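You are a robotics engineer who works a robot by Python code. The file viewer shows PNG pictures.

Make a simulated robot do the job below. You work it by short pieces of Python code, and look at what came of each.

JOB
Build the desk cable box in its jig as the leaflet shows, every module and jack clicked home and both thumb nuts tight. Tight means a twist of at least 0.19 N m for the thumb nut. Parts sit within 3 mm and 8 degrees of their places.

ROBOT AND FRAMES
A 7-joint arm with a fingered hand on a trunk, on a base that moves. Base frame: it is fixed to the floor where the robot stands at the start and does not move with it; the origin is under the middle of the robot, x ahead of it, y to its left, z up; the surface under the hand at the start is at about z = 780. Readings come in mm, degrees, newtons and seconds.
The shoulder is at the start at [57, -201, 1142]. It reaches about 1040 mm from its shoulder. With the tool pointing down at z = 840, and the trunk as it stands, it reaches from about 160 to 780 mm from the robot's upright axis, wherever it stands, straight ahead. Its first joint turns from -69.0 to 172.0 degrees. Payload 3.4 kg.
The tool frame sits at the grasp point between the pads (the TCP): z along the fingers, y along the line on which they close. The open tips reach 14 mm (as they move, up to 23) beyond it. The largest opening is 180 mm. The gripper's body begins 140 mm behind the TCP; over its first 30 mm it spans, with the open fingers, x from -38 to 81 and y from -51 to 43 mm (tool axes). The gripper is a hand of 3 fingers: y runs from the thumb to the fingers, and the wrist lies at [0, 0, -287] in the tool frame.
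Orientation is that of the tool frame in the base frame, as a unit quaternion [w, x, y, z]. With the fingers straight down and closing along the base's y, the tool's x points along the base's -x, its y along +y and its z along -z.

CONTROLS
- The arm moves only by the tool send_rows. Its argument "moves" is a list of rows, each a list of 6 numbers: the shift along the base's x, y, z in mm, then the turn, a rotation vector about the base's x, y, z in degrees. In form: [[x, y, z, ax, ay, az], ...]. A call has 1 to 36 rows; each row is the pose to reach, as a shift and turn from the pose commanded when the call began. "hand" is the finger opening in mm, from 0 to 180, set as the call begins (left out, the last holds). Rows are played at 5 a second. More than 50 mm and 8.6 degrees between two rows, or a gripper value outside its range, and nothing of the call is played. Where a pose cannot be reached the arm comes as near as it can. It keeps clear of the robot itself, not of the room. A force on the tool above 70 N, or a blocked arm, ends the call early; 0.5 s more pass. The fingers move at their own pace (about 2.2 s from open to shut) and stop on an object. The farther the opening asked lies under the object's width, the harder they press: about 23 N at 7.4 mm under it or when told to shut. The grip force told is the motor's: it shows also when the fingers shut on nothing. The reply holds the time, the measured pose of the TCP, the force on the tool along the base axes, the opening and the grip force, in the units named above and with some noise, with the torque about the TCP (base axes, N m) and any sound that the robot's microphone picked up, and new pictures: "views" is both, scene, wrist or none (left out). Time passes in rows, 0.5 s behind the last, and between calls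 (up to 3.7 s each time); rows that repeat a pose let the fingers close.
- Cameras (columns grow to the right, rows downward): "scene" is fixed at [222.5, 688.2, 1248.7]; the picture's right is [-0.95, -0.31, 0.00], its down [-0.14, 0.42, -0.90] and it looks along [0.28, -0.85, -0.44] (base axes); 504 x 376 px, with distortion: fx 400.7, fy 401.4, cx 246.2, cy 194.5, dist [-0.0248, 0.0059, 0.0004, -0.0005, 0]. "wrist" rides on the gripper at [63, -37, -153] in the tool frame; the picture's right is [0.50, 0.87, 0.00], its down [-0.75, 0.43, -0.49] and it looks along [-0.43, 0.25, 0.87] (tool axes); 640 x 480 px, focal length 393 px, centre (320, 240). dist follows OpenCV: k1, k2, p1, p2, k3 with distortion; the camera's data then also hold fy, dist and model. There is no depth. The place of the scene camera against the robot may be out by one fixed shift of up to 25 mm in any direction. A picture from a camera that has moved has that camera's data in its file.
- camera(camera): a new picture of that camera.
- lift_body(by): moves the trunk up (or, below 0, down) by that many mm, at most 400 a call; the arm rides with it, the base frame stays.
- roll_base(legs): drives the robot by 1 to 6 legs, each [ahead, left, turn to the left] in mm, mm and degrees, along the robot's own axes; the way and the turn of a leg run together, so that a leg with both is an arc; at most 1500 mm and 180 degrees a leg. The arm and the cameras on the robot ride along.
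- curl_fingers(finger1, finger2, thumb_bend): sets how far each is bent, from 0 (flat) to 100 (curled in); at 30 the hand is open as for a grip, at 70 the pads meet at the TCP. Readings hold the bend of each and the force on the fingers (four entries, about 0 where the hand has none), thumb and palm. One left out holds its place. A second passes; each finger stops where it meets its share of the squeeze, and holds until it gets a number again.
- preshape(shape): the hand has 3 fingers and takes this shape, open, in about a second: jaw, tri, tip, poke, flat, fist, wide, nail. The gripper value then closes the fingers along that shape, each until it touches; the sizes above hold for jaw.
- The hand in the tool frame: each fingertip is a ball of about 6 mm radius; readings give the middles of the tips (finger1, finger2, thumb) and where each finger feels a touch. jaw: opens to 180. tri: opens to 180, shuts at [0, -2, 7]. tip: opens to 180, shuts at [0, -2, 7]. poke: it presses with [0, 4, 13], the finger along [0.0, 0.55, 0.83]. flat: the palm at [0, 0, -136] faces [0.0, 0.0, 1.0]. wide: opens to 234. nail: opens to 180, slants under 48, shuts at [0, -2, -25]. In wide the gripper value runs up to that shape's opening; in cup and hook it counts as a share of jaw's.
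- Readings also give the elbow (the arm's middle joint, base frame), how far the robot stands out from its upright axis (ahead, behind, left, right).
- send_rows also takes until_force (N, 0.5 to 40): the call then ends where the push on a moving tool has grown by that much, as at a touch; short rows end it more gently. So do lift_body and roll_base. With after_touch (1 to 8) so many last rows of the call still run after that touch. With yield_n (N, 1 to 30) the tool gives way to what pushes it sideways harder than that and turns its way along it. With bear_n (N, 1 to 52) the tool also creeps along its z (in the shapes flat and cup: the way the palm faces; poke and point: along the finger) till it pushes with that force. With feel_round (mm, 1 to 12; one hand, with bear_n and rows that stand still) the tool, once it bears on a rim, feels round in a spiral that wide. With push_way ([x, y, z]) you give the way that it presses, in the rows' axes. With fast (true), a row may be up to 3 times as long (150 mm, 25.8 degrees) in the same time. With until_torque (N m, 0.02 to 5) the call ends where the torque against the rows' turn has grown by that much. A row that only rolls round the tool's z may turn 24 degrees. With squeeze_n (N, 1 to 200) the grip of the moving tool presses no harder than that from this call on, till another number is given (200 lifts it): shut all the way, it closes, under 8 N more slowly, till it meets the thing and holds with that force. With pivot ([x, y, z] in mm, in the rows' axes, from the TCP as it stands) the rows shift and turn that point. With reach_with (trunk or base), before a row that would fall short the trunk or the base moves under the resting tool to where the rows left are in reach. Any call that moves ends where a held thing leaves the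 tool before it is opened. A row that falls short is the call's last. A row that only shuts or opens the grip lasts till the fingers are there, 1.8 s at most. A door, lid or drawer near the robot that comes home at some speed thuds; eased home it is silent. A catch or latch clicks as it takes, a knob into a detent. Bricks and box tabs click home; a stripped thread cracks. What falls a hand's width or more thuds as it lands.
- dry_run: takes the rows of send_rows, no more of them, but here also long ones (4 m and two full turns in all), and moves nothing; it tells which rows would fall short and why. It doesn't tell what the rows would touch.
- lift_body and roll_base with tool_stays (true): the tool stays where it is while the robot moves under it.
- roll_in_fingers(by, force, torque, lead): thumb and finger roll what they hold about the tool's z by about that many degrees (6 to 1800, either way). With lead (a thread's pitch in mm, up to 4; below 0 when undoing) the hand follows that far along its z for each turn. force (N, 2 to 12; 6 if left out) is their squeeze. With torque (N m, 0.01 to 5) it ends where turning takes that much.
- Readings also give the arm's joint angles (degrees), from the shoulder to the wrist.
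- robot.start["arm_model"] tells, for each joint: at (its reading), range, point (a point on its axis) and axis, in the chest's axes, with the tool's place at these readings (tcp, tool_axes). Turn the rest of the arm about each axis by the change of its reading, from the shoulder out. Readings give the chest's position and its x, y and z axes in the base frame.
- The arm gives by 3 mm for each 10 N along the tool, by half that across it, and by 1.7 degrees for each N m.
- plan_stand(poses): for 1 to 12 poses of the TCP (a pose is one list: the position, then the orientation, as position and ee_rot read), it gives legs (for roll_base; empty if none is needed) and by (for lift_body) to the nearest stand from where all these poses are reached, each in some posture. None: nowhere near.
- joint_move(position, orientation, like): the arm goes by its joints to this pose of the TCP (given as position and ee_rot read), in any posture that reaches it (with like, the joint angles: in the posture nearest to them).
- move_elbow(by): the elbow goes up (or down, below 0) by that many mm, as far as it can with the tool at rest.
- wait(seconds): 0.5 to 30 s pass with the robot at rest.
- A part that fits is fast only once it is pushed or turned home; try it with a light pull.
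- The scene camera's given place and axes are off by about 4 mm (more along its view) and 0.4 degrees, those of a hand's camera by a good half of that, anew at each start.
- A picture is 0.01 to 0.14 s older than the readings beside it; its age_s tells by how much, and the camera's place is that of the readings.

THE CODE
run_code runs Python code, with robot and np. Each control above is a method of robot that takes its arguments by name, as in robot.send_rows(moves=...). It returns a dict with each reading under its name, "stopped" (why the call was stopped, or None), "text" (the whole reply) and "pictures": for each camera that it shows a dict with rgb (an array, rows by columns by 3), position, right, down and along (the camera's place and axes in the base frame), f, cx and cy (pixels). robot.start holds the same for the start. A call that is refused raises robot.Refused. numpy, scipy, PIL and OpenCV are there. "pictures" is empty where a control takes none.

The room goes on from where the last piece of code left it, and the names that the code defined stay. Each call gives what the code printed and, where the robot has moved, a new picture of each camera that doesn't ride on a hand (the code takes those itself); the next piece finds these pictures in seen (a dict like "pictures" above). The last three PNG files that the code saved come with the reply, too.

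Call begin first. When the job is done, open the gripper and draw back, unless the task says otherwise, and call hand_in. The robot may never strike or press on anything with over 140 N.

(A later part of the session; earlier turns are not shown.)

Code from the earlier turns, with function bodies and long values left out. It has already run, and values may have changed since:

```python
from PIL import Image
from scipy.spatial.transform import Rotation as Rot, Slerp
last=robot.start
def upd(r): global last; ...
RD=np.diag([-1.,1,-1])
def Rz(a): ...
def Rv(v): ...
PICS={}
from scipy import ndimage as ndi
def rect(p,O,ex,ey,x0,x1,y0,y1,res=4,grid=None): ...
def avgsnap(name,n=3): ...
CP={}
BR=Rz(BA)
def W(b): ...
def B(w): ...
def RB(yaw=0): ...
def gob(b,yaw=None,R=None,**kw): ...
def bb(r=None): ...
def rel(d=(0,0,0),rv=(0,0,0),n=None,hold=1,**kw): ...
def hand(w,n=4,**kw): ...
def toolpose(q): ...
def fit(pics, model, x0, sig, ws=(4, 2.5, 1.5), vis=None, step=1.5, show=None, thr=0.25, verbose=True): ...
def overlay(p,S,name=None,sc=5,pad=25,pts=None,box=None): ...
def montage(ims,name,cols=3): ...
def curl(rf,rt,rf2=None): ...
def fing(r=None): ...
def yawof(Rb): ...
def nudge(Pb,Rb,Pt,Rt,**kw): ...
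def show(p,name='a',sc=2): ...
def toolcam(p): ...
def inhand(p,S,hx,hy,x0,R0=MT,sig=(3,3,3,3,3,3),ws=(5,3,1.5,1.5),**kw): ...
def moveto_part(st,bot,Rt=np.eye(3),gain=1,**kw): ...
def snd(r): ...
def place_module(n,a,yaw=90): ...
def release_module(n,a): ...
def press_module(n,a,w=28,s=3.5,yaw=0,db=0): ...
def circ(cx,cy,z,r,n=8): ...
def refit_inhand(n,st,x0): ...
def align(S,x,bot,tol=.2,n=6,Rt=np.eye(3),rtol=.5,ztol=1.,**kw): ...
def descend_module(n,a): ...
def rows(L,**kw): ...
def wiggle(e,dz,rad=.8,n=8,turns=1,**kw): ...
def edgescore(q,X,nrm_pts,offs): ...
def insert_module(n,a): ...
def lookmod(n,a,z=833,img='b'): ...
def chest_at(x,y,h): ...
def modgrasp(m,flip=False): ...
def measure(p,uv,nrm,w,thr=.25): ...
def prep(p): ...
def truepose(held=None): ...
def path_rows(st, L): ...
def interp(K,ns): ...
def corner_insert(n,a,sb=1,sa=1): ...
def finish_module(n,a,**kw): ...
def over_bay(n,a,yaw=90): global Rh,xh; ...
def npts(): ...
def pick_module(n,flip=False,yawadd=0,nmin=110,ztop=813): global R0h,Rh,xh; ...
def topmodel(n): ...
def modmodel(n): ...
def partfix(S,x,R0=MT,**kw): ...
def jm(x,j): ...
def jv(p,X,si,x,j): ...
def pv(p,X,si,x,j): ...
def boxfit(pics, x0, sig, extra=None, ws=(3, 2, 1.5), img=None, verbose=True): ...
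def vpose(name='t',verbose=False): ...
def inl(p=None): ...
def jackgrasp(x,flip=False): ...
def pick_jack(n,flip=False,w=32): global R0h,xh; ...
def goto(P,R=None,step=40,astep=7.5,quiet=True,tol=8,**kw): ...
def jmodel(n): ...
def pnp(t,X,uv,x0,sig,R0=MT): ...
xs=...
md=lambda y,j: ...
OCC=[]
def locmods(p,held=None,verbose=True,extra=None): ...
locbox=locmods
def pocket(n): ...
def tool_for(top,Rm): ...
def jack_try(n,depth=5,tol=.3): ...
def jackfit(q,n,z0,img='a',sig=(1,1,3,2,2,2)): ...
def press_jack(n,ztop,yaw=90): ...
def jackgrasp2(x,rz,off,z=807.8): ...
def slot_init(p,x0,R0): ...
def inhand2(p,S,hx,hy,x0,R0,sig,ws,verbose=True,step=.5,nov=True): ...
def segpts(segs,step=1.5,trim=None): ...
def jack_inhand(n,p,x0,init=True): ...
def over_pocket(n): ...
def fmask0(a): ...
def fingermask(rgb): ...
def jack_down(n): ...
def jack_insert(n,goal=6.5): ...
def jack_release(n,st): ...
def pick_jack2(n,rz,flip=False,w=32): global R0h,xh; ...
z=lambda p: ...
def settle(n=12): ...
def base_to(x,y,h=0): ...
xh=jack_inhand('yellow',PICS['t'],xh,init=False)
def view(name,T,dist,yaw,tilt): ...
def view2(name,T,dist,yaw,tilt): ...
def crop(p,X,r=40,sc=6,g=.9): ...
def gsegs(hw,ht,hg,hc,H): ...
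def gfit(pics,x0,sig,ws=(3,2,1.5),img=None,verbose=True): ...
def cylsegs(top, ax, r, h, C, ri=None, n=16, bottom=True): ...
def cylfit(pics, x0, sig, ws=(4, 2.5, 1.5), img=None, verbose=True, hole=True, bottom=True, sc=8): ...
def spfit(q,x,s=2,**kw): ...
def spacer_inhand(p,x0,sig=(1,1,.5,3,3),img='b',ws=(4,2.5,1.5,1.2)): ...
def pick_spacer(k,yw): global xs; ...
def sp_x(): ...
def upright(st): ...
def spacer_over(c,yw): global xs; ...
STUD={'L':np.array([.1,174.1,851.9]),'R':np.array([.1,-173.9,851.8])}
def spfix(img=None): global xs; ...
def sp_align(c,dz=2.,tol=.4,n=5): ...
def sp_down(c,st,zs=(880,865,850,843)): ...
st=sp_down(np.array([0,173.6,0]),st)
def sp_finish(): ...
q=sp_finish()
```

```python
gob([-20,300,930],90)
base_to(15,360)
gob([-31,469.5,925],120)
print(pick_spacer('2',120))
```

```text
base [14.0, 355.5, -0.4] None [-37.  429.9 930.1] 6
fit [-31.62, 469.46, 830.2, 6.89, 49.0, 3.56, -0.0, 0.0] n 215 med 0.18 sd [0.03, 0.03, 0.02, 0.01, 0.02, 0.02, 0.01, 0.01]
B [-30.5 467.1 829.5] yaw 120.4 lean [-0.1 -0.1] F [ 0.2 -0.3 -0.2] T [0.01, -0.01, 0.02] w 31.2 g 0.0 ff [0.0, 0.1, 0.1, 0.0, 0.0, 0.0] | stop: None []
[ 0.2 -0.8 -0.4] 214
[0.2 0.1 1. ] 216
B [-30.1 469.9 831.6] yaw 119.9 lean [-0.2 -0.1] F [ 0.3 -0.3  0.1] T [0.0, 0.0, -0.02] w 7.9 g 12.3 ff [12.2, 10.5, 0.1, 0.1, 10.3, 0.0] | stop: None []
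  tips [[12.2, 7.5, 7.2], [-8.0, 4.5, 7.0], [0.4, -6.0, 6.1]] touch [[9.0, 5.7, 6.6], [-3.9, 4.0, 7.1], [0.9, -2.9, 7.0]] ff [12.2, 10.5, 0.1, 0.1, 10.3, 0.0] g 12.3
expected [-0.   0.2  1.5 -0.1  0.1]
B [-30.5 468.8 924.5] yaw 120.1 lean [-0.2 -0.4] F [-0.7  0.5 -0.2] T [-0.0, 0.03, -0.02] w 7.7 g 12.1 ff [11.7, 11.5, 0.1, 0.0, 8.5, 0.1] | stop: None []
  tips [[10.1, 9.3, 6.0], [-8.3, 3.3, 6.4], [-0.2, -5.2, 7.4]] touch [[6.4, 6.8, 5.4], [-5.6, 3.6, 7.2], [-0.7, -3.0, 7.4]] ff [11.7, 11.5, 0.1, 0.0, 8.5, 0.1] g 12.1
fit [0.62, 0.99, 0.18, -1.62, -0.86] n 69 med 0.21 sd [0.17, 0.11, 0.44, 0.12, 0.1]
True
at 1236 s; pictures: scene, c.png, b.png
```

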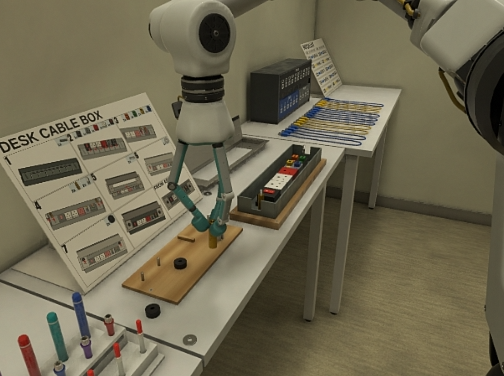

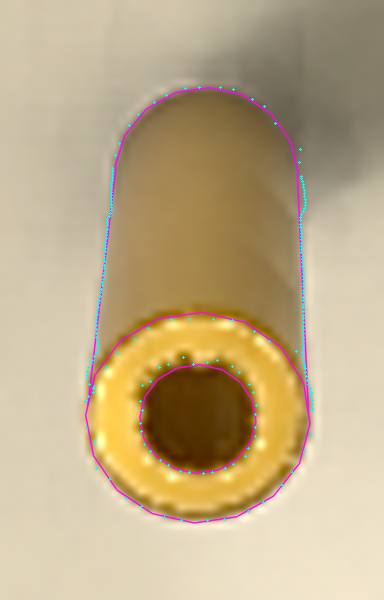

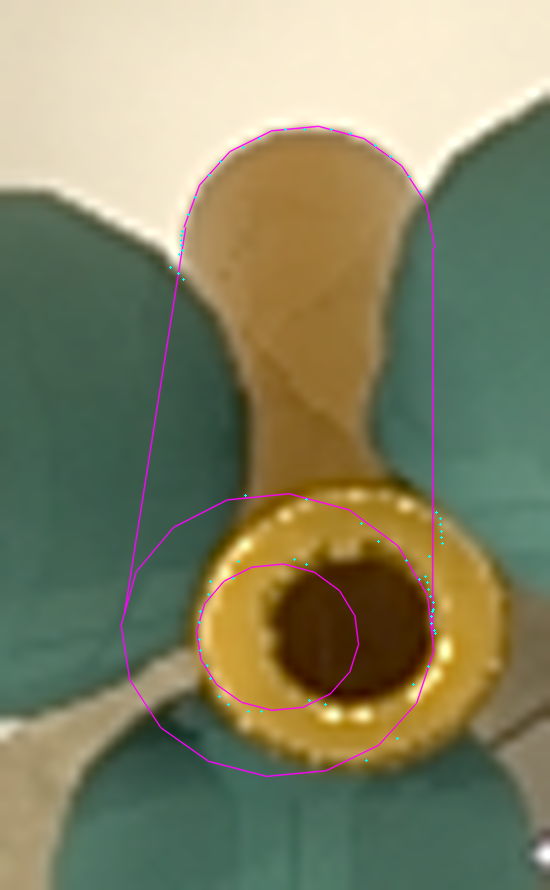

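```python
t=toolcam(PICS['h']); 
def holecentre(p,x):
    t=toolcam(p); res=8
    im=rect(t,[0,0,x[2]],[1,0,0],[0,1,0],-12,12,-12,12,res).astype(float)
    br=(im[...,0]>im[...,2]*1.5)&(im[...,0]>im[...,1]*1.05); ring=br&(im[...,0]>np.percentile(im[...,0][br],45))
    dk=ndi.binary_opening(br&~ring&(im[...,0]<np.percentile(im[...,0][br],25)*1.15),iterations=12)
    lab,n=ndi.label(dk); cs=np.array(ndi.center_of_mass(dk,lab,range(1,n+1))); sz=ndi.sum(dk,lab,range(1,n+1)); k=np.argmax(sz)
    return np.array([-12+(cs[k,1]+.5)/res,12-(cs[k,0]+.5)/res])
for i in range(2):
    p=avgsnap('h'); c=holecentre(p,xs); print(c)
    bot=xs[:2]-49*np.radians(xs[3:5]); xs=np.r_[c,0.3,np.degrees((c-bot)/49)]
    xs=spacer_inhand(p,xs); fing(); upd(robot.wait(seconds=2))
```

```text
[2.7 3.6]
fit [2.41, 3.77, 0.53, 0.52, 1.62] n 89 med 0.25 sd [0.16, 0.1, 0.41, 0.1, 0.09]
  tips [[12.2, 6.7, 7.5], [-7.8, 6.4, 7.5], [0.4, -7.6, 6.6]] touch [[9.5, 5.1, 7.1], [-4.3, 5.8, 6.9], [1.4, -3.7, 7.2]] ff [10.2, 7.8, 0.0, 0.0, 5.7, 0.0] g 8.8
[2.  3.8]
fit [2.07, 3.89, 0.41, -0.1, 1.7] n 88 med 0.21 sd [0.16, 0.09, 0.4, 0.1, 0.08]
  tips [[12.2, 6.7, 7.5], [-7.8, 6.4, 7.5], [0.4, -7.6, 6.6]] touch [[7.3, 4.6, 7.3], [-3.9, 4.8, 6.9], [1.4, -3.0, 7.6]] ff [10.1, 8.2, 0.0, 0.0, 5.5, 0.0] g 8.6
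at 1241 s; pictures: scene, b.png
```

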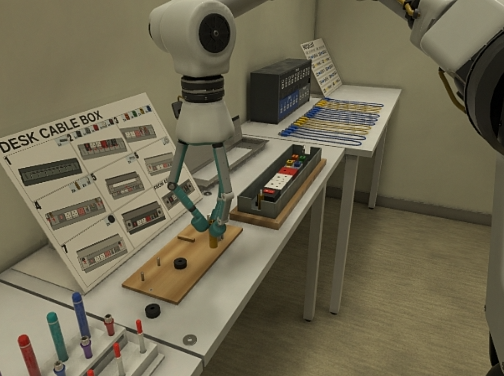

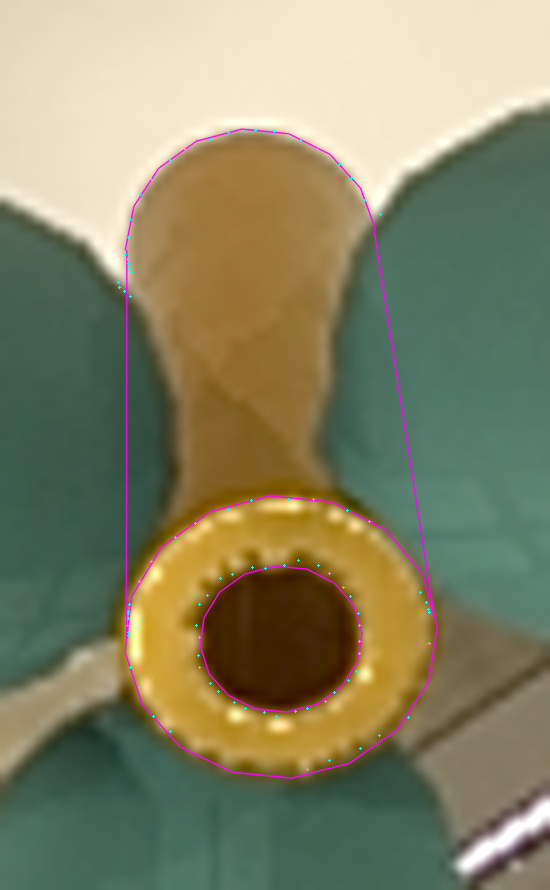

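```python
gob([-25,440,940],150)
base_to(15,150)
gob([0,50,940],180)
c=STUD['R']; gob([c[0],c[1],935],180)
OCC.append((np.array([-7.5,166.5,790]),np.array([7.5,181.5,852])))
st=spfix(); fing()
for dz in (16,7):
    r=moveto_part(st,c+[0,0,dz],upright(st),until_force=3); st=spfix()
    if r['stopped']: bb(); break
st=sp_align(c)
im=overlay(st['q'],W(np.concatenate([cylsegs(st['top'],st['Rm'][:,2],6.82,49,B(st['q']['position']),3.53),cylsegs(c,[0,0,1],3,60,B(st['q']['position']))])),'a',sc=7,pad=25)
```

```text
base [19.8, 156.1, 0.2] None [  2.3 243.  942.5] 2
fit [1.71, 3.67, 0.47, -0.74, 0.03] n 106 med 0.37 sd [0.08, 0.05, 0.15, 0.13, 0.08]
top [0.04, -178.24, 931.66] bot [0.72, -178.33, 882.66] | tcp [  -1.7 -174.6  932.1] read [  -1.2 -174.8  931.6] ff [10.4, 7.4, 0.1, 0.0, 6.5, 0.0]
  tips [[11.2, 7.0, 5.3], [-7.7, 5.6, 7.3], [0.6, -7.3, 6.2]] touch [[7.9, 5.4, 6.3], [-4.8, 5.1, 6.6], [0.9, -2.2, 7.2]] ff [10.4, 7.4, 0.1, 0.0, 6.5, 0.0] g 8.7
fit [1.94, 3.97, 0.5, -0.38, 0.78] n 97 med 0.26 sd [0.08, 0.05, 0.15, 0.11, 0.08]
top [1.49, -174.87, 916.97] bot [1.09, -174.02, 867.98] | tcp [  -0.5 -170.9  917.5] read [  -1.3 -171.1  918. ] ff [10.5, 7.4, 0.0, 0.0, 6.6, 0.1]
fit [1.3, 3.55, 0.51, -1.14, 0.31] n 87 med 0.28 sd [0.07, 0.06, 0.15, 0.1, 0.08]
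top [-0.82, -173.03, 907.11] bot [-0.21, -173.45, 858.12] | tcp [  -2.1 -169.5  907.6] read [  -2.4 -169.2  907.8] ff [10.6, 7.4, 0.0, 0.0, 6.6, 0.0]
fit [1.27, 3.54, 0.53, -1.17, 0.28] n 90 med 0.29 sd [0.07, 0.06, 0.15, 0.1, 0.08]
top [-0.81, -173.03, 907.15] bot [-0.17, -173.47, 858.15] | tcp [  -2.1 -169.5  907.6] read [  -2.3 -169.1  907.9] ff [10.5, 7.4, 0.0, 0.0, 6.6, 0.0]
fit [1.23, 3.47, 0.54, -1.18, 0.17] n 90 med 0.30 sd [0.07, 0.06, 0.15, 0.1, 0.09]
top [0.43, -174.63, 903.05] bot [0.5, -174.88, 854.05] | tcp [  -0.8 -171.2  903.6] read [  -0.7 -170.4  902.8] ff [10.5, 7.4, 0.0, 0.0, 6.5, 0.0]
fit [1.24, 3.51, 0.57, -1.24, 0.24] n 98 med 0.35 sd [0.07, 0.06, 0.15, 0.1, 0.08]
top [-0.45, -174.01, 902.73] bot [-0.36, -174.23, 853.73] | tcp [  -1.7 -170.5  903.3] read [  -2.3 -170.5  903.8] ff [10.5, 7.4, 0.0, 0.0, 6.5, 0.1]
fit [1.41, 3.62, 0.58, -0.74, 0.38] n 95 med 0.36 sd [0.07, 0.06, 0.15, 0.1, 0.09]
top [0.16, -173.25, 902.83] bot [-0.22, -173.38, 853.83] | tcp [  -1.2 -169.6  903.4] read [  -1.2 -168.5  902. ] ff [10.3, 7.6, 0.0, 0.0, 6.5, 0.1]
fit [1.44, 3.42, 0.62, -0.73, 0.16] n 93 med 0.33 sd [0.07, 0.06, 0.15, 0.1, 0.08]
top [0.08, -173.8, 902.85] bot [-0.29, -174.06, 853.85] | tcp [  -1.3 -170.4  903.5] read [  -1.3 -169.1  902.3] ff [10.3, 7.5, 0.0, 0.1, 6.7, 0.0]
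at 1263 s; pictures: scene, b.png, a.png
```

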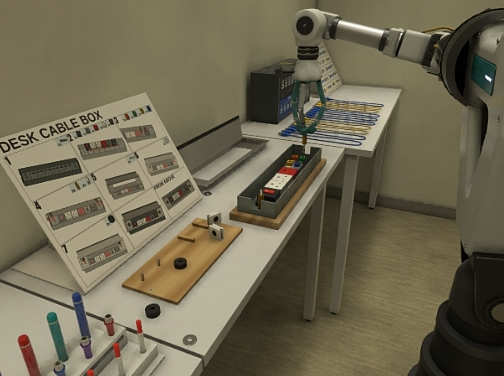

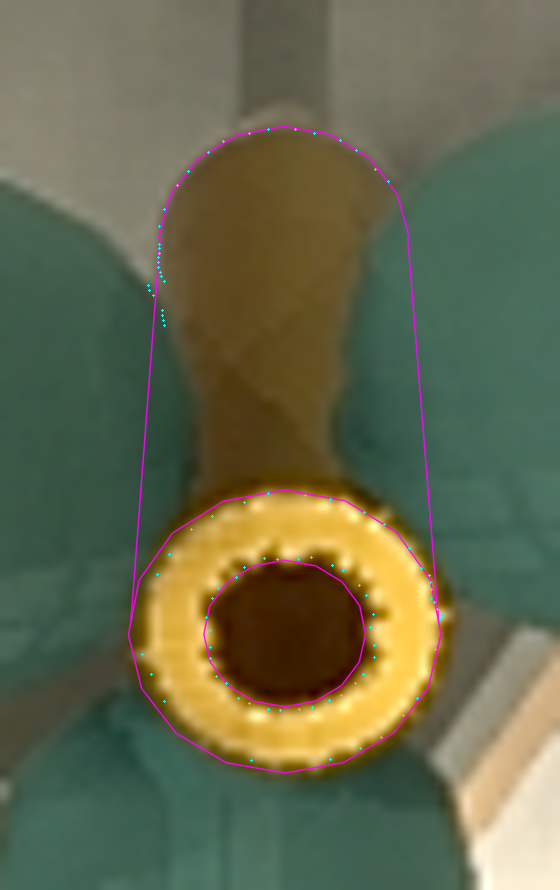

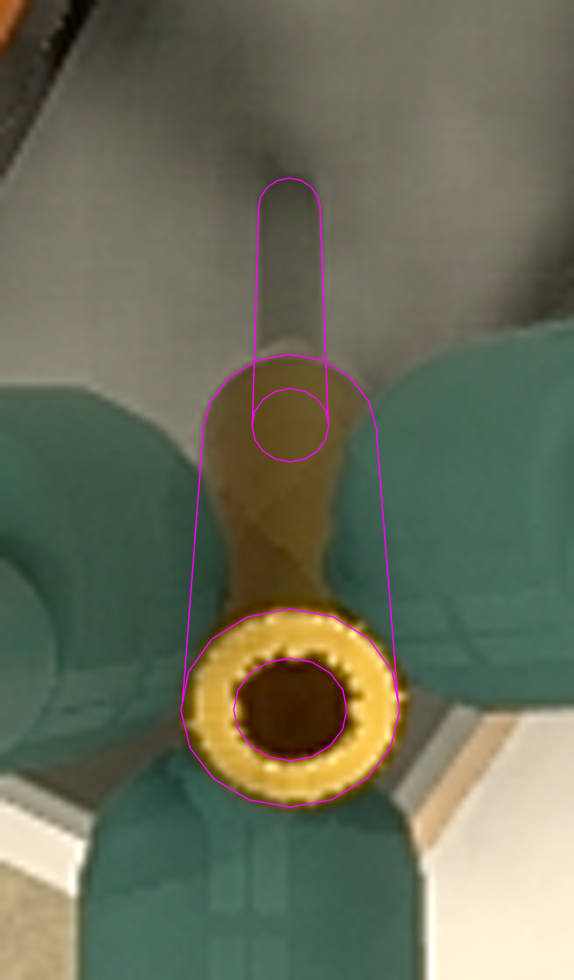

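```python
e=c-st['bot']
r=rel([e[0]*.5,e[1]*.5,e[2]-7],n=12,until_force=3); bb(); st=spfix()
if not r['stopped'] and st['bot'][2]<848:
    st=sp_down(c,st)
```

```text
B [  -1.2 -170.2  894.1] yaw -179.9 lean [-1.1 -0.5] F [ 0.6 -0.4  0. ] T [0.01, -0.02, -0.01] w 9.4 g 7.8 ff [10.4, 7.5, 0.1, 0.1, 6.6, 0.1] | stop: None []
fit [1.42, 3.4, 0.65, -0.78, 0.08] n 94 med 0.31 sd [0.07, 0.06, 0.15, 0.11, 0.09]
top [0.42, -173.33, 893.91] bot [0.14, -173.72, 844.91] | tcp [  -1.  -169.9  894.6] read [  -1.2 -170.1  894.3] ff [10.3, 7.6, 0.0, 0.0, 6.6, 0.0]
B [  -2.  -170.8  880. ] yaw -179.9 lean [-1.1 -0.5] F [-0.2  0.1 -0.3] T [0.06, -0.01, 0.0] w 9.4 g 8.0 ff [10.3, 7.5, 0.0, 0.0, 6.6, 0.0] | stop: None []
fit [1.92, 4.05, 0.69, -0.11, 0.8] n 97 med 0.33 sd [0.07, 0.05, 0.15, 0.11, 0.09]
top [0.73, -174.66, 880.24] bot [-0.12, -174.36, 831.25] | tcp [  -1.2 -170.6  880.9] read [  -2.  -170.8  880. ] ff [10.4, 7.6, 0.1, 0.1, 6.7, 0.1]
B [  -2.9 -171.1  866.6] yaw -179.9 lean [-1.1 -0.5] F [ 0.  -0.2 -0.1] T [0.0, -0.02, -0.02] w 9.4 g 8.9 ff [10.4, 7.5, 0.1, 0.0, 6.6, 0.0] | stop: None []
fit [1.89, 4.02, 0.72, -0.5, 0.93] n 96 med 0.28 sd [0.07, 0.05, 0.15, 0.12, 0.08]
top [-0.35, -174.52, 865.29] bot [-0.97, -174.06, 816.3] | tcp [  -2.2 -170.5  866. ] read [  -3.2 -170.9  866.8] ff [10.3, 7.5, 0.1, 0.0, 6.7, 0.0]
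B [  -2.1 -169.8  849.5] yaw -179.9 lean [-1.1 -0.5] F [ 0.2  0.2 -0.5] T [0.04, 0.02, 0.01] w 9.4 g 8.4 ff [10.3, 7.4, 0.1, 0.0, 6.5, 0.1] | stop: None []
fit [1.94, 4.05, 0.74, -1.25, 0.11] n 88 med 0.33 sd [0.07, 0.05, 0.15, 0.2, 0.13]
top [-0.04, -174.63, 849.65] bot [0.14, -174.93, 800.66] | tcp [  -2.  -170.6  850.4] read [  -2.2 -169.8  849.5] ff [10.3, 7.4, 0.0, 0.0, 6.6, 0.0]
B [  -1.3 -169.7  845. ] yaw -179.9 lean [-1.1 -0.5] F [-1.4 -1.4  1. ] T [0.01, -0.01, -0.01] w 9.0 g 8.7 ff [11.4, 9.2, 0.0, 0.0, 7.1, 0.0] | stop: None []
fit [1.52, 4.32, 0.79, 0.0, 0.77] n 90 med 0.33 sd [0.07, 0.05, 0.15, 0.16, 0.1]
top [0.42, -174.05, 843.03] bot [-0.53, -173.78, 794.04] | tcp [  -1.1 -169.7  843.8] read [   0.2 -169.5  843.3] ff [10.2, 7.7, 0.0, 0.1, 6.1, 0.1]
at 1279 s; pictures: scene, b.png
```

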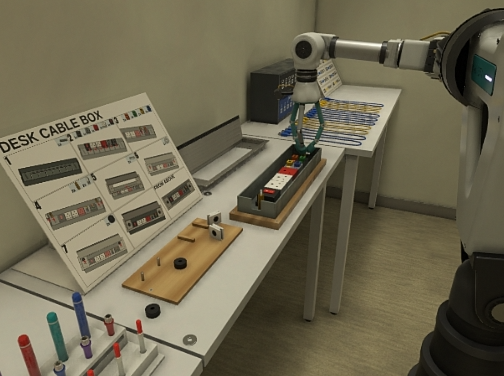

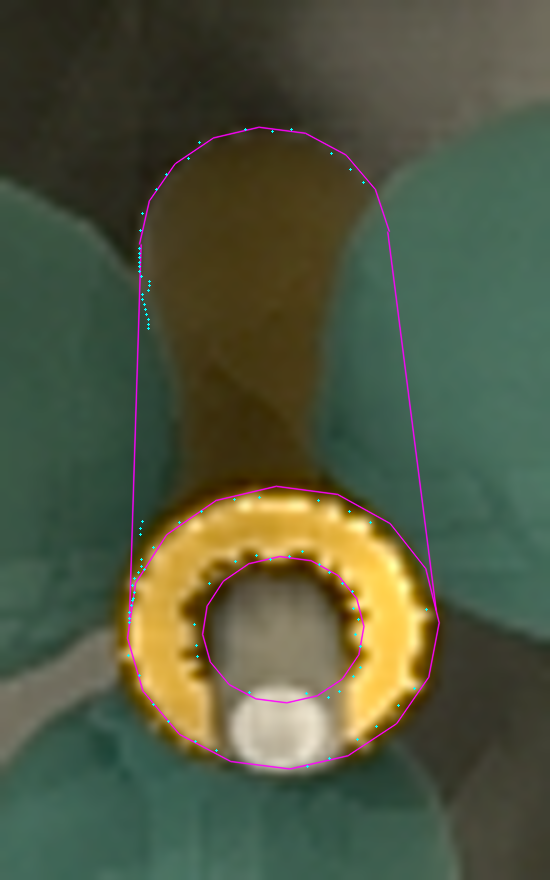

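```python
q=sp_finish(); show(q); CP['G9']=q
cylfit([q],[0,-174,839,6.82,49,3.5,0,0],[1,1,.5,.02,.02,.02,.01,.01],hole=False)
OCC.append((np.array([-7.5,-181.5,790]),np.array([7.5,-166.5,852])))
def nsegs(x,s):
    # x: b0,b1 (notch sides), a_in, a_out, ztop, zbot
    b0,b1,ai,ao,zt,zb=x; S=[]
    for a in (ai,ao):
        S+=[[[-44,s*a,zt],[b0,s*a,zt]],[[b1,s*a,zt],[44,s*a,zt]],[[b0,s*a,zt],[b0,s*a,zb]],[[b1,s*a,zt],[b1,s*a,zb]],[[b0,s*a,zb],[b1,s*a,zb]]]
    S+=[[[b0,s*ai,zt],[b0,s*ao,zt]],[[b1,s*ai,zt],[b1,s*ao,zt]]]
    return np.array(S,float)
for s,names,nm in ((1,('G4','G5','G7','G8'),'b'),(-1,('G1','G2','G3','G9'),'c')):
    pp=[CP[n] for n in names]
    x=fit(pp,lambda x,j:W(nsegs(x,s)),[-12.3,12.3,202.4,205,839,814],[.5,.5,.5,.5,.5,1],ws=(1.5,1.2),step=1)
    montage([overlay(p,W(nsegs(x,s)[[2,3,4,7,8,9,10,11]]),None,sc=7,pad=22,pts=fit.data[j][2]) for j,p in enumerate(pp)],nm,2)
```

```text
B [  -1.4 -169.9  838.1] yaw -179.9 lean [-1.1 -0.5] F [-1.2  0.4 -0.3] T [-0.0, 0.01, -0.04] w 8.3 g 11.8 ff [12.8, 10.1, 0.1, 0.1, 9.3, 0.0] | stop: stopped in row 9: the force on the tool changed by as much as was asked; the commanded pose now lies on the row's line, as far along as the tool got []
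fit [1.74, 4.31, 0.81, -1.1, -0.11] n 91 med 0.35 sd [0.08, 0.05, 0.15, 0.17, 0.12]
top [0.3, -174.21, 838.02] bot [0.28, -174.65, 789.03] | tcp [  -1.4 -169.9  838.8] read [  -1.2 -170.1  838.2] ff [11.6, 9.1, 0.1, 0.0, 7.6, 0.0]
B [  -1.1 -170.1  838.1] yaw -179.9 lean [-1.1 -0.5] F [1.1 0.5 0.3] T [0.02, -0.01, 0.02] w 27.0 g 0.0 ff [0.0, 0.0, 0.1, 0.0, 0.0, 0.0] | stop: None []
  tips [[16.9, 9.3, 7.2], [-17.0, 9.7, 7.1], [0.5, -19.7, 6.8]] touch None ff [0.0, 0.0, 0.1, 0.0, 0.0, 0.0] g 0.0
loc inliers 537 644 shift [-0.4  1.3  0.1]
fit [0.24, -173.7, 838.69, 6.79, 49.0, 3.5, -0.0, -0.0] n 170 med 0.25 sd [0.13, 0.09, 0.45, 0.02, 0.02, 0.02, 0.01, 0.01]
fit [-11.96, 12.22, 202.25, 204.99, 838.95, 812.91] n 922 med 0.12 sd [0.03, 0.03, 0.01, 0.02, 0.03, 0.06]
fit [-12.22, 12.2, 202.15, 204.96, 839.15, 813.02] n 868 med 0.11 sd [0.03, 0.04, 0.01, 0.01, 0.04, 0.08]
at 1288 s; pictures: scene, a.png, b.png, c.png
```

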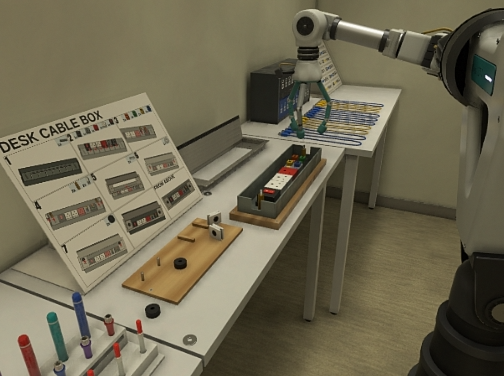

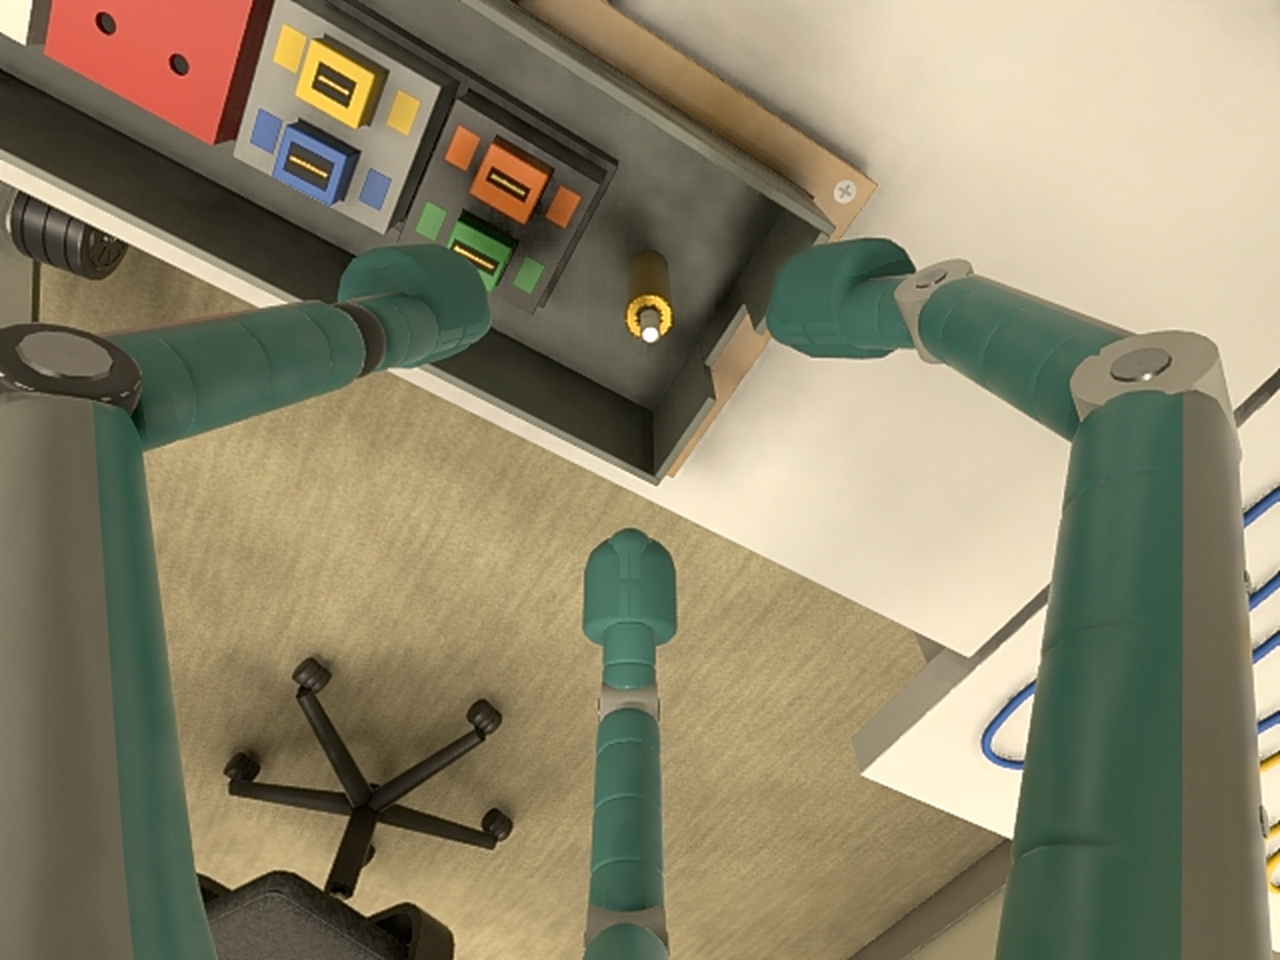

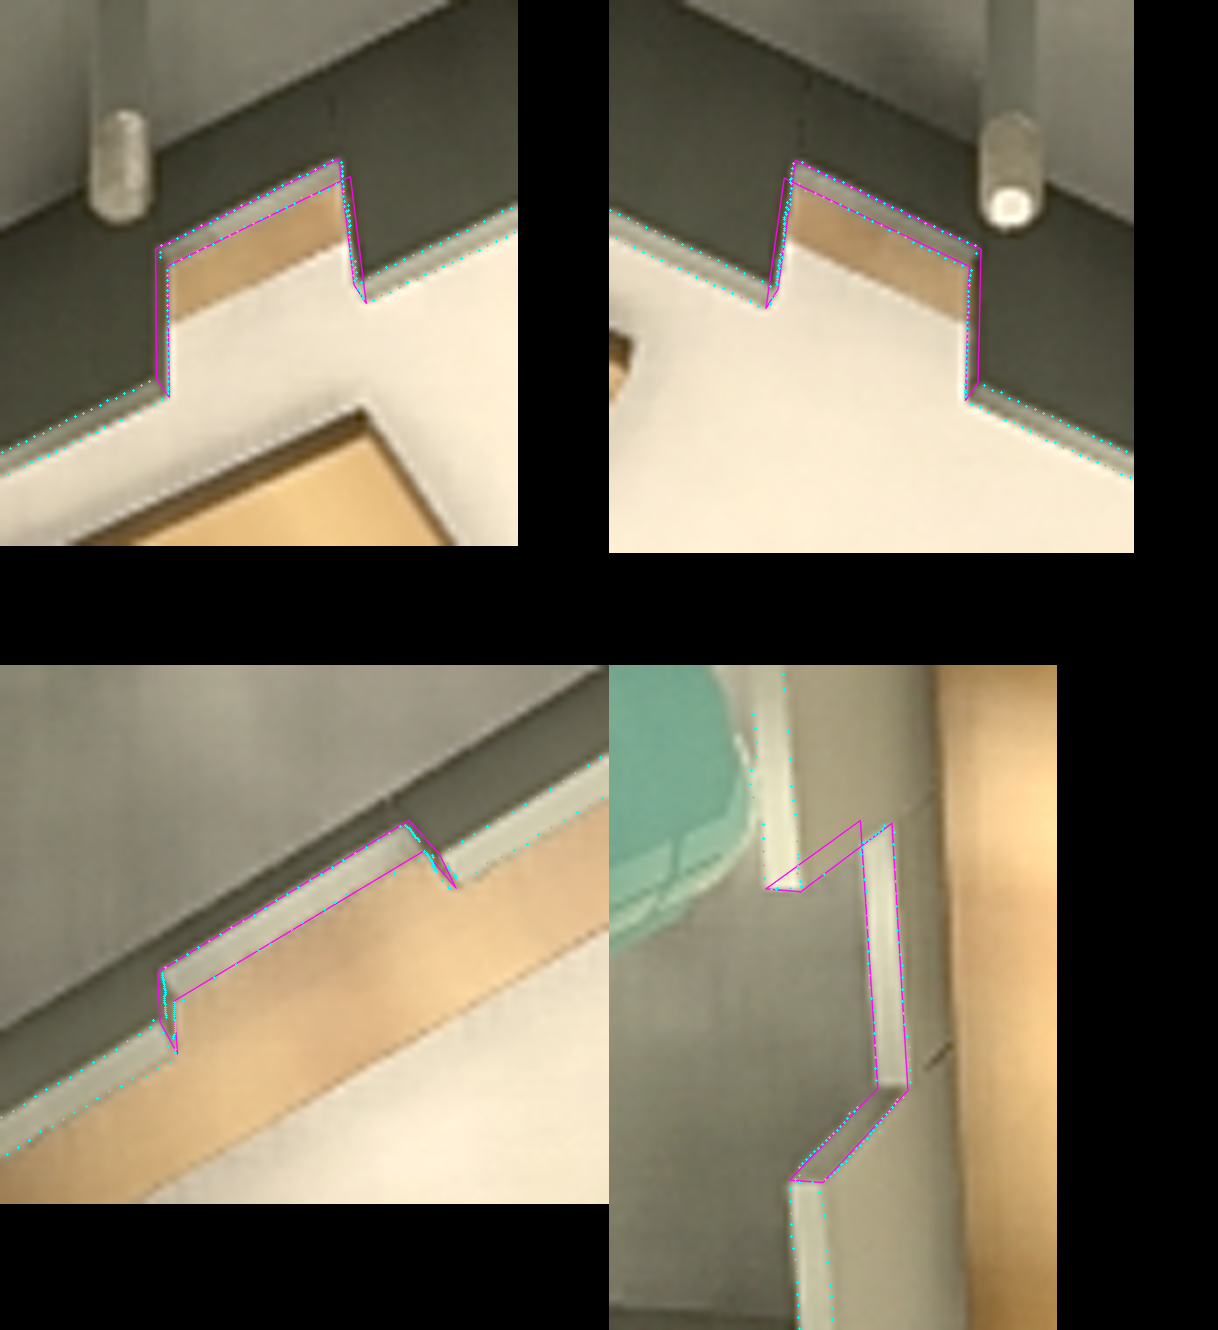

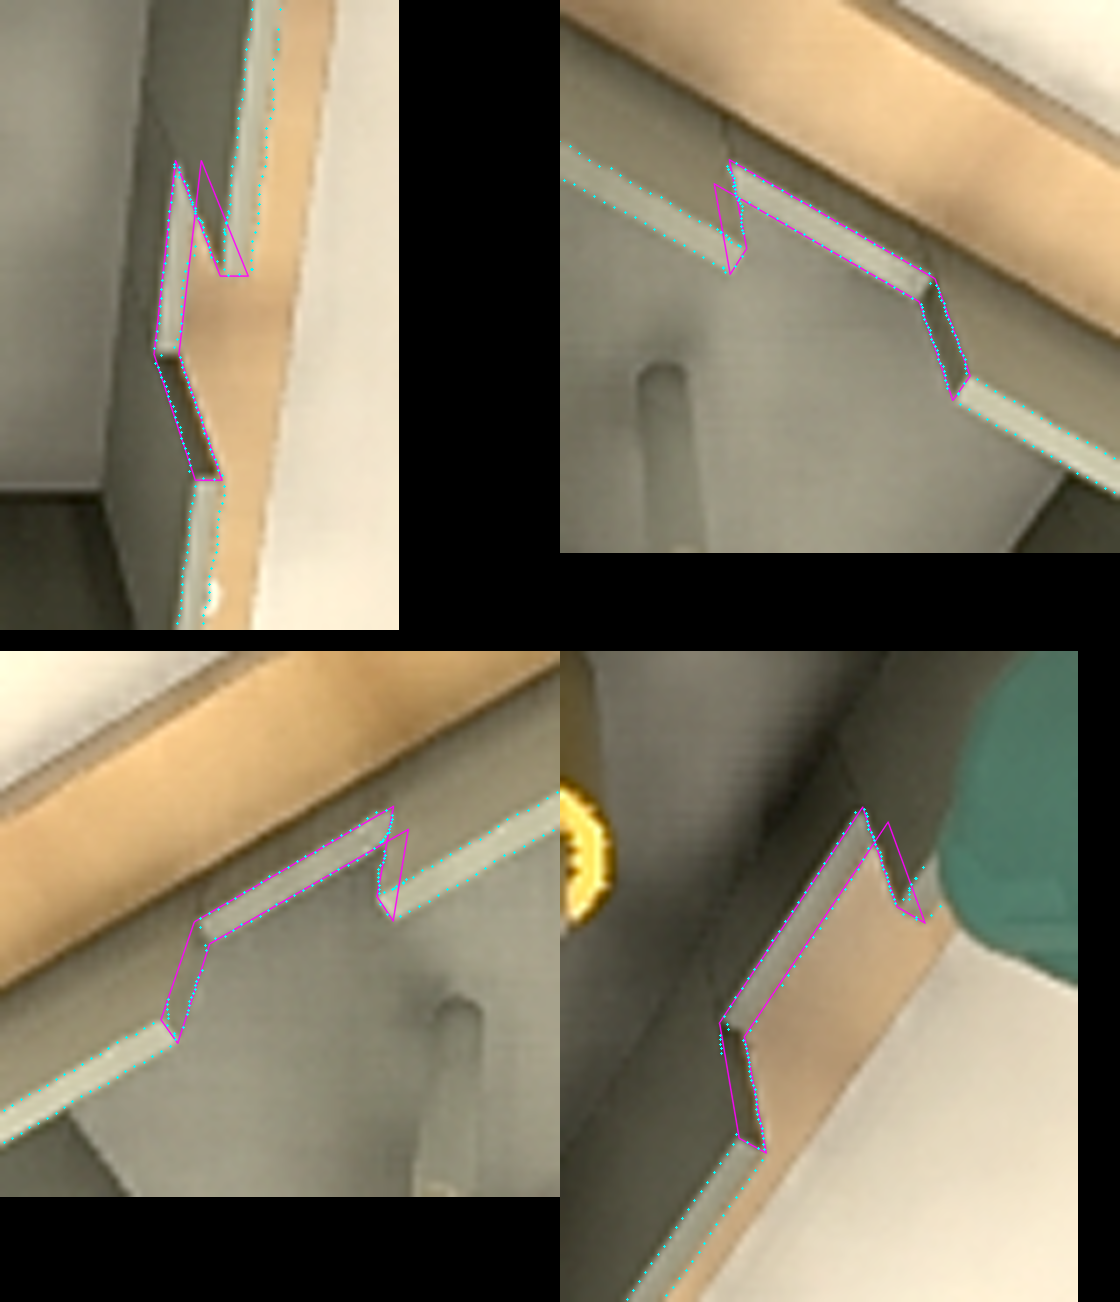

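```python
import types
names=[k for k,v in globals().items() if isinstance(v,types.FunctionType)]
GD=[15.76,6.36,2.05,11.55,26.]
GS=gsegs(*GD); RG=RD.T.copy()
GM={'1':np.array([79.2,263.2,65.]),'2':np.array([45.9,314.8,162.24])}
def gfit1(q,x,s=2,**kw): return gfit([q],np.r_[x[:3],815.3,GD],[s,s,3,.02,.02,.02,.02,.02,.02],**kw)[:3]
def ggrasp(x): return np.r_[x[:2]+(Rz(x[2])@[0,6.6,0])[:2],815.8],x[2]
def g_inhand(p,x0,sig=(1,1,.5,3,3,3),ws=(3,2,1.5,1.2),verbose=True):
    x=inhand2(p,GS,GD[0],GD[1],x0,RG,sig,ws,verbose=verbose,nov=False); Image.fromarray(inhand.im).save('b.png'); return x
def pick_grommet(k):
    global xh,R0h
    m=GM[k]; Pg,yw=ggrasp(m)
    gob([Pg[0],Pg[1],905],yw); curl(21,24); gob([Pg[0],Pg[1],842],yw,step=20)
    q,Pb,Rb=vpose(verbose=True); x=gfit1(q,m,ws=(6,4,2,1.5),img='c')
    if npts()<80 or abs(x-m).max()>3.5: print('part not where expected'); return False
    Pg,yw=ggrasp(x)
    r=nudge(Pb,Rb,Pg,BR.T@RB(yw),until_force=2.5,squeeze_n=16); bb()
    if r['stopped']: fing(); return False
    for i in range(4):
        q,Pb,Rb=vpose(); x=gfit1(q,x,verbose=False); Pg,yw=ggrasp(x); print(Pb-Pg,npts())
        if npts()<50: print('part moved'); return False
        if abs(Pb-Pg).max()<.8 or i==3: break
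        nudge(Pb,Rb,Pb+(Pg-Pb)*.8,BR.T@RB(yw),until_force=2.5)
    r=curl(6.5,13); bb(); fing()
    if r['grasp_force']<3: return False
    R0h=RG; Rm=Rb.T@Rz(x[2]); xh=np.r_[Rb.T@(np.r_[x[:2],815.3]-Pb),Rot.from_matrix(Rm@RG.T).as_rotvec(degrees=True)]; print('expected',np.round(xh,2).tolist())
    r=rel([0,0,15],n=3); r=rel([0,0,80],n=4); bb(); fing()
    xh[2]-=.7; p=avgsnap('h'); xh=g_inhand(p,xh,ws=(5,3,2,1.5)); return True
gob([0,-100,930],120); gob([60,240,925],65)
print(pick_grommet('1'))
```

```text
loc ['s3', 's4'] [ 1.3 -0.6 -0. ] res 0.04
fit [78.85, 263.73, 65.11, 815.3, 15.77, 6.37, 2.05, 11.55, 26.0] n 181 med 0.22 sd [0.02, 0.05, 0.1, 0.02, 0.02, 0.01, 0.02, 0.02, 0.02]
B [ 71.6 266.2 815.3] yaw 65.0 lean [-0.1 -0.1] F [-0.2 -0.5  0.1] T [-0.01, -0.02, 0.01] w 25.0 g 0.0 ff [0.0, 0.0, 0.1, 0.1, 0.0, 0.0] | stop: None []
[ 0.1 -0.3 -0.8] 205
B [ 71.8 266.2 815.3] yaw 65.0 lean [-0.1 -0.1] F [-0.   0.9  0.4] T [0.02, 0.0, -0.01] w 7.2 g 7.8 ff [3.4, 4.8, 0.1, 0.1, 7.5, 0.1] | stop: None []
  tips [[6.0, 4.0, 7.6], [-5.5, 3.9, 6.6], [-0.4, -17.0, 7.3]] touch [[6.4, -0.5, 6.8], [-5.6, -0.6, 7.4], [-0.1, -12.7, 6.3]] ff [3.4, 4.8, 0.1, 0.1, 7.5, 0.1] g 7.8
expected [-0.28, -6.34, -0.29, 0.08, -0.18, -0.19]
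B [ 72.7 264.7 909. ] yaw 65.3 lean [ 0.2 -0.1] F [-0.5  0.  -0.1] T [0.02, 0.04, -0.01] w 7.3 g 8.0 ff [3.1, 5.1, 0.0, 0.0, 7.9, 0.0] | stop: None []
  tips [[6.7, 5.7, 6.6], [-4.9, 5.0, 6.6], [-0.4, -17.0, 7.3]] touch [[5.9, -0.6, 6.3], [-5.5, 1.1, 6.1], [-0.2, -13.3, 6.7]] ff [3.1, 5.1, 0.0, 0.0, 7.9, 0.0] g 8.0
fit [-0.05, -6.17, -0.64, -1.58, 0.18, -1.84] n 217 med 0.16 sd [0.12, 0.05, 0.29, 0.09, 0.33, 0.08]
True
at 1303 s; pictures: scene, c.png, b.png
```

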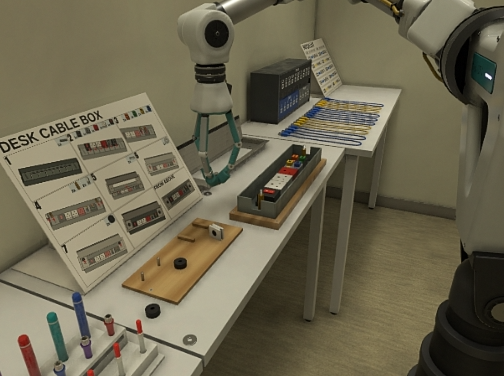

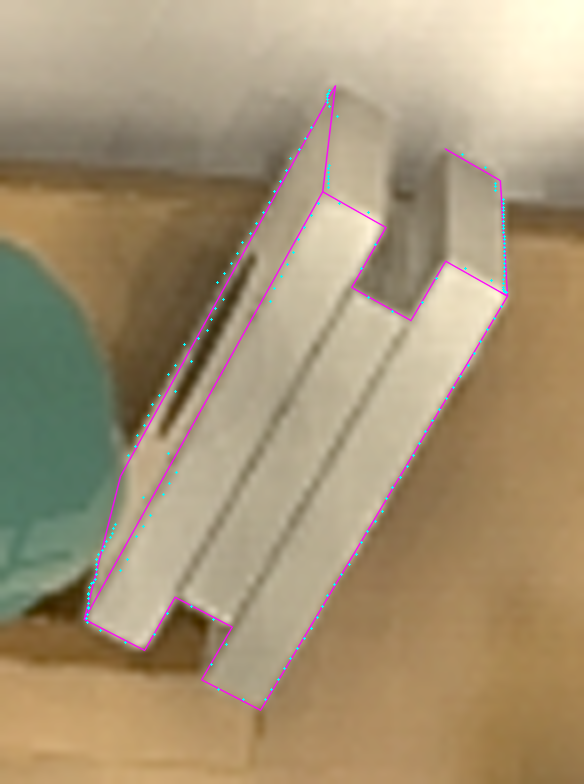

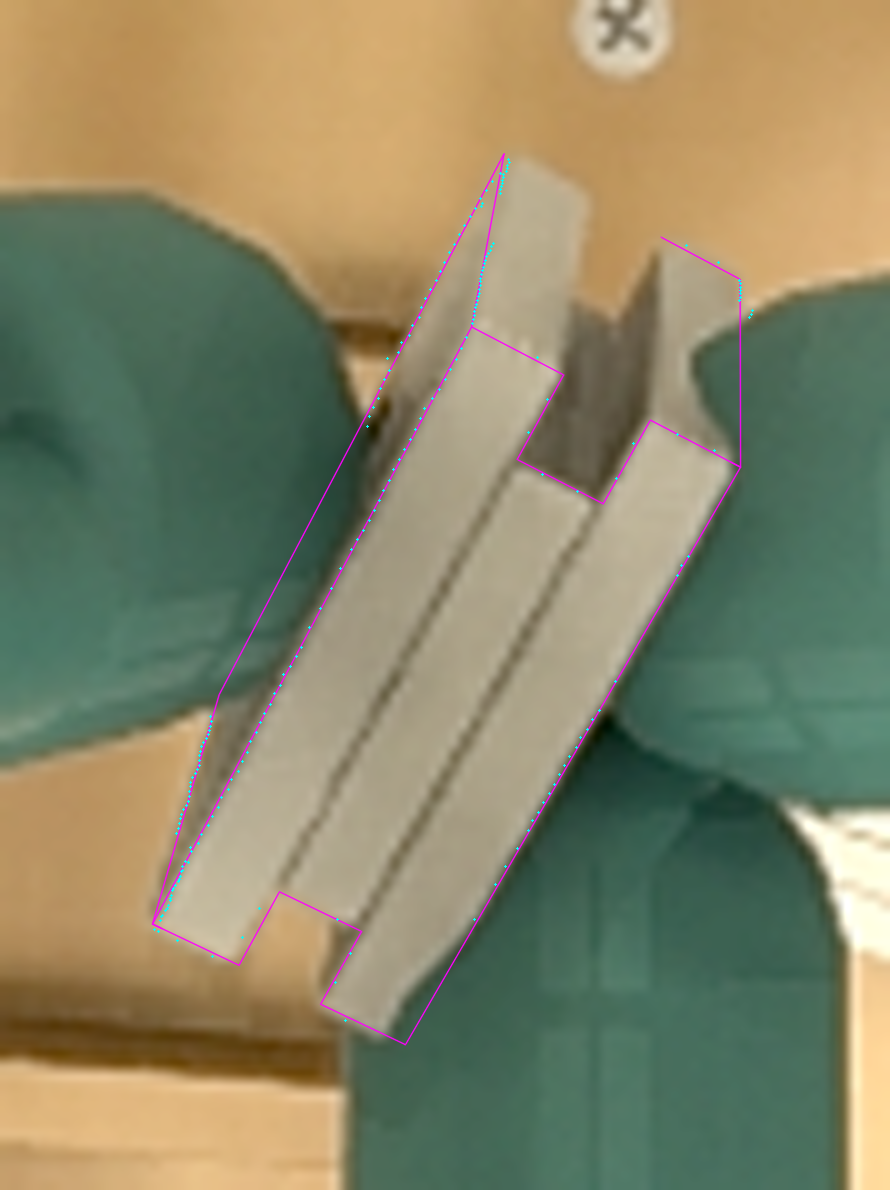

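```python
def gfix(v=False):
    global xh
    p=avgsnap('t'); xh=g_inhand(p,xh,sig=(1,1,.2,3,1,3),ws=(3,2,1.5,1.2),verbose=v); x=xh; Rp=Rv(x[3:6])@RG
    q=locbox(p,GS@Rp.T+x[:3],False); q['state']=p['state']; CP['t']=q
    P,R=toolpose(q); Pb=B(P);Rb=BR.T@R; top=Pb+Rb@x[:3]; Rm=Rb@Rp; bot=top-Rm[:,2]*26
    print('top',np.round(top,2).tolist(),'bot',np.round(bot,2).tolist(),'rot',np.round(Rot.from_matrix(Rm@Rz(-GY)).as_rotvec(degrees=True),2).tolist(),'xh',xh,'read',B(last['position']),'F',np.array(last.get('mean force',last['force']))@BR)
    return dict(x=x,top=top,bot=bot,Rm=Rm,Pb=Pb,Rb=Rb,q=q)
def g_align(c,dz=1.6,tol=.3,n=7):
    st=gfix(); Rt=Rz(GY)
    for i in range(n):
        e=c+[0,0,dz]-st['bot']; er=abs(Rot.from_matrix(Rt@st['Rm'].T).as_rotvec(degrees=True)).max()
        if abs(e[:2]).max()<tol and abs(e[2])<.9 and er<.8: break
        r=moveto_part(st,c+[0,0,dz],Rt if er>.55 else st['Rm'],gain=1 if max(abs(e).max(),er)>.9 else .6,until_force=3); st=gfix()
        if r['stopped']: bb(); break
    return st
def g_over(c):
    Pt,Rt=tool_for(c+[0,0,26+40],Rz(GY))
    gob([Pt[0],Pt[1],925],R=Rt); gob(Pt,R=Rt); st=gfix(True)
    for dz in (15,6):
        r=moveto_part(st,c+[0,0,dz],Rz(GY),until_force=3); st=gfix()
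        if r['stopped']: bb(); return st
    st=g_align(c)
    overlay(st['q'],W(np.concatenate([GS@st['Rm'].T+st['top'],nsegs([-12.2,12.2,202.3,205,839,813],np.sign(c[1]))])),'a',sc=5,pad=20,pts=locbox.pts)
    return st
NT={'L':np.array([.1,203.62,839.]),'R':np.array([0,-203.57,839.])}
GY=0; gob([20,150,925],30); st=g_over(NT['R'])
```

```text
fit [-1.2, -6.33, -0.81, -1.42, -5.11, -0.73] n 168 med 0.22 sd [0.15, 0.04, 0.19, 0.1, 0.42, 0.08]
top [1.15, -203.06, 905.54] bot [3.59, -203.23, 879.65] rot [-0.33, -5.4, -0.82] xh [-1.2 -6.3 -0.8 -1.4 -5.1 -0.7] read [   0.5 -197.6  903.9] F [-0.2  0.1 -0.2]
top [-2.18, -205.06, 880.53] bot [-2.79, -204.95, 854.53] rot [0.23, 1.34, 0.57] xh [-0.2 -6.3 -0.8 -1.8 -3.9 -1.8] read [  -1.6 -197.8  880.1] F [-0.2  0.1  0.3]
top [-0.49, -203.12, 870.94] bot [-0.83, -203.08, 844.94] rot [0.09, 0.75, -0.1] xh [-0.2 -6.3 -0.7 -1.6 -3.3 -1.6] read [  -0.7 -196.5  870.1] F [ 0.  -0.1 -0.1]
top [-0.46, -203.09, 870.93] bot [-1.03, -203.05, 844.93] rot [0.09, 1.28, -0.15] xh [-0.2 -6.3 -0.7 -1.6 -2.7 -1.6] read [  -0.7 -196.5  870.1] F [ 0.2 -0.2 -0.3]
top [-0.96, -204.17, 867.19] bot [-1.47, -204.07, 841.19] rot [0.21, 1.12, -0.05] xh [-0.2 -6.3 -0.8 -1.6 -1.4 -1.7] read [  -0.6 -197.4  865.7] F [ 0.2  0.1 -0.2]
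top [-0.41, -203.5, 867.61] bot [-1.29, -203.6, 841.63] rot [-0.22, 1.95, 0.33] xh [-0.2 -6.4 -1.1 -1.6  0.5 -1.7] read [  -0.7 -196.9  865.5] F [ 0.1 -0.3 -0.2]
top [-0.02, -203.28, 866.06] bot [-0.19, -203.29, 840.06] rot [-0.02, 0.37, -0.31] xh [-0.1 -6.4 -1.3 -1.6  0.6 -1.6] read [  -0.8 -196.7  864.5] F [ 0.2 -0.1 -0.1]
at 1317 s; pictures: scene, b.png, a.png
```

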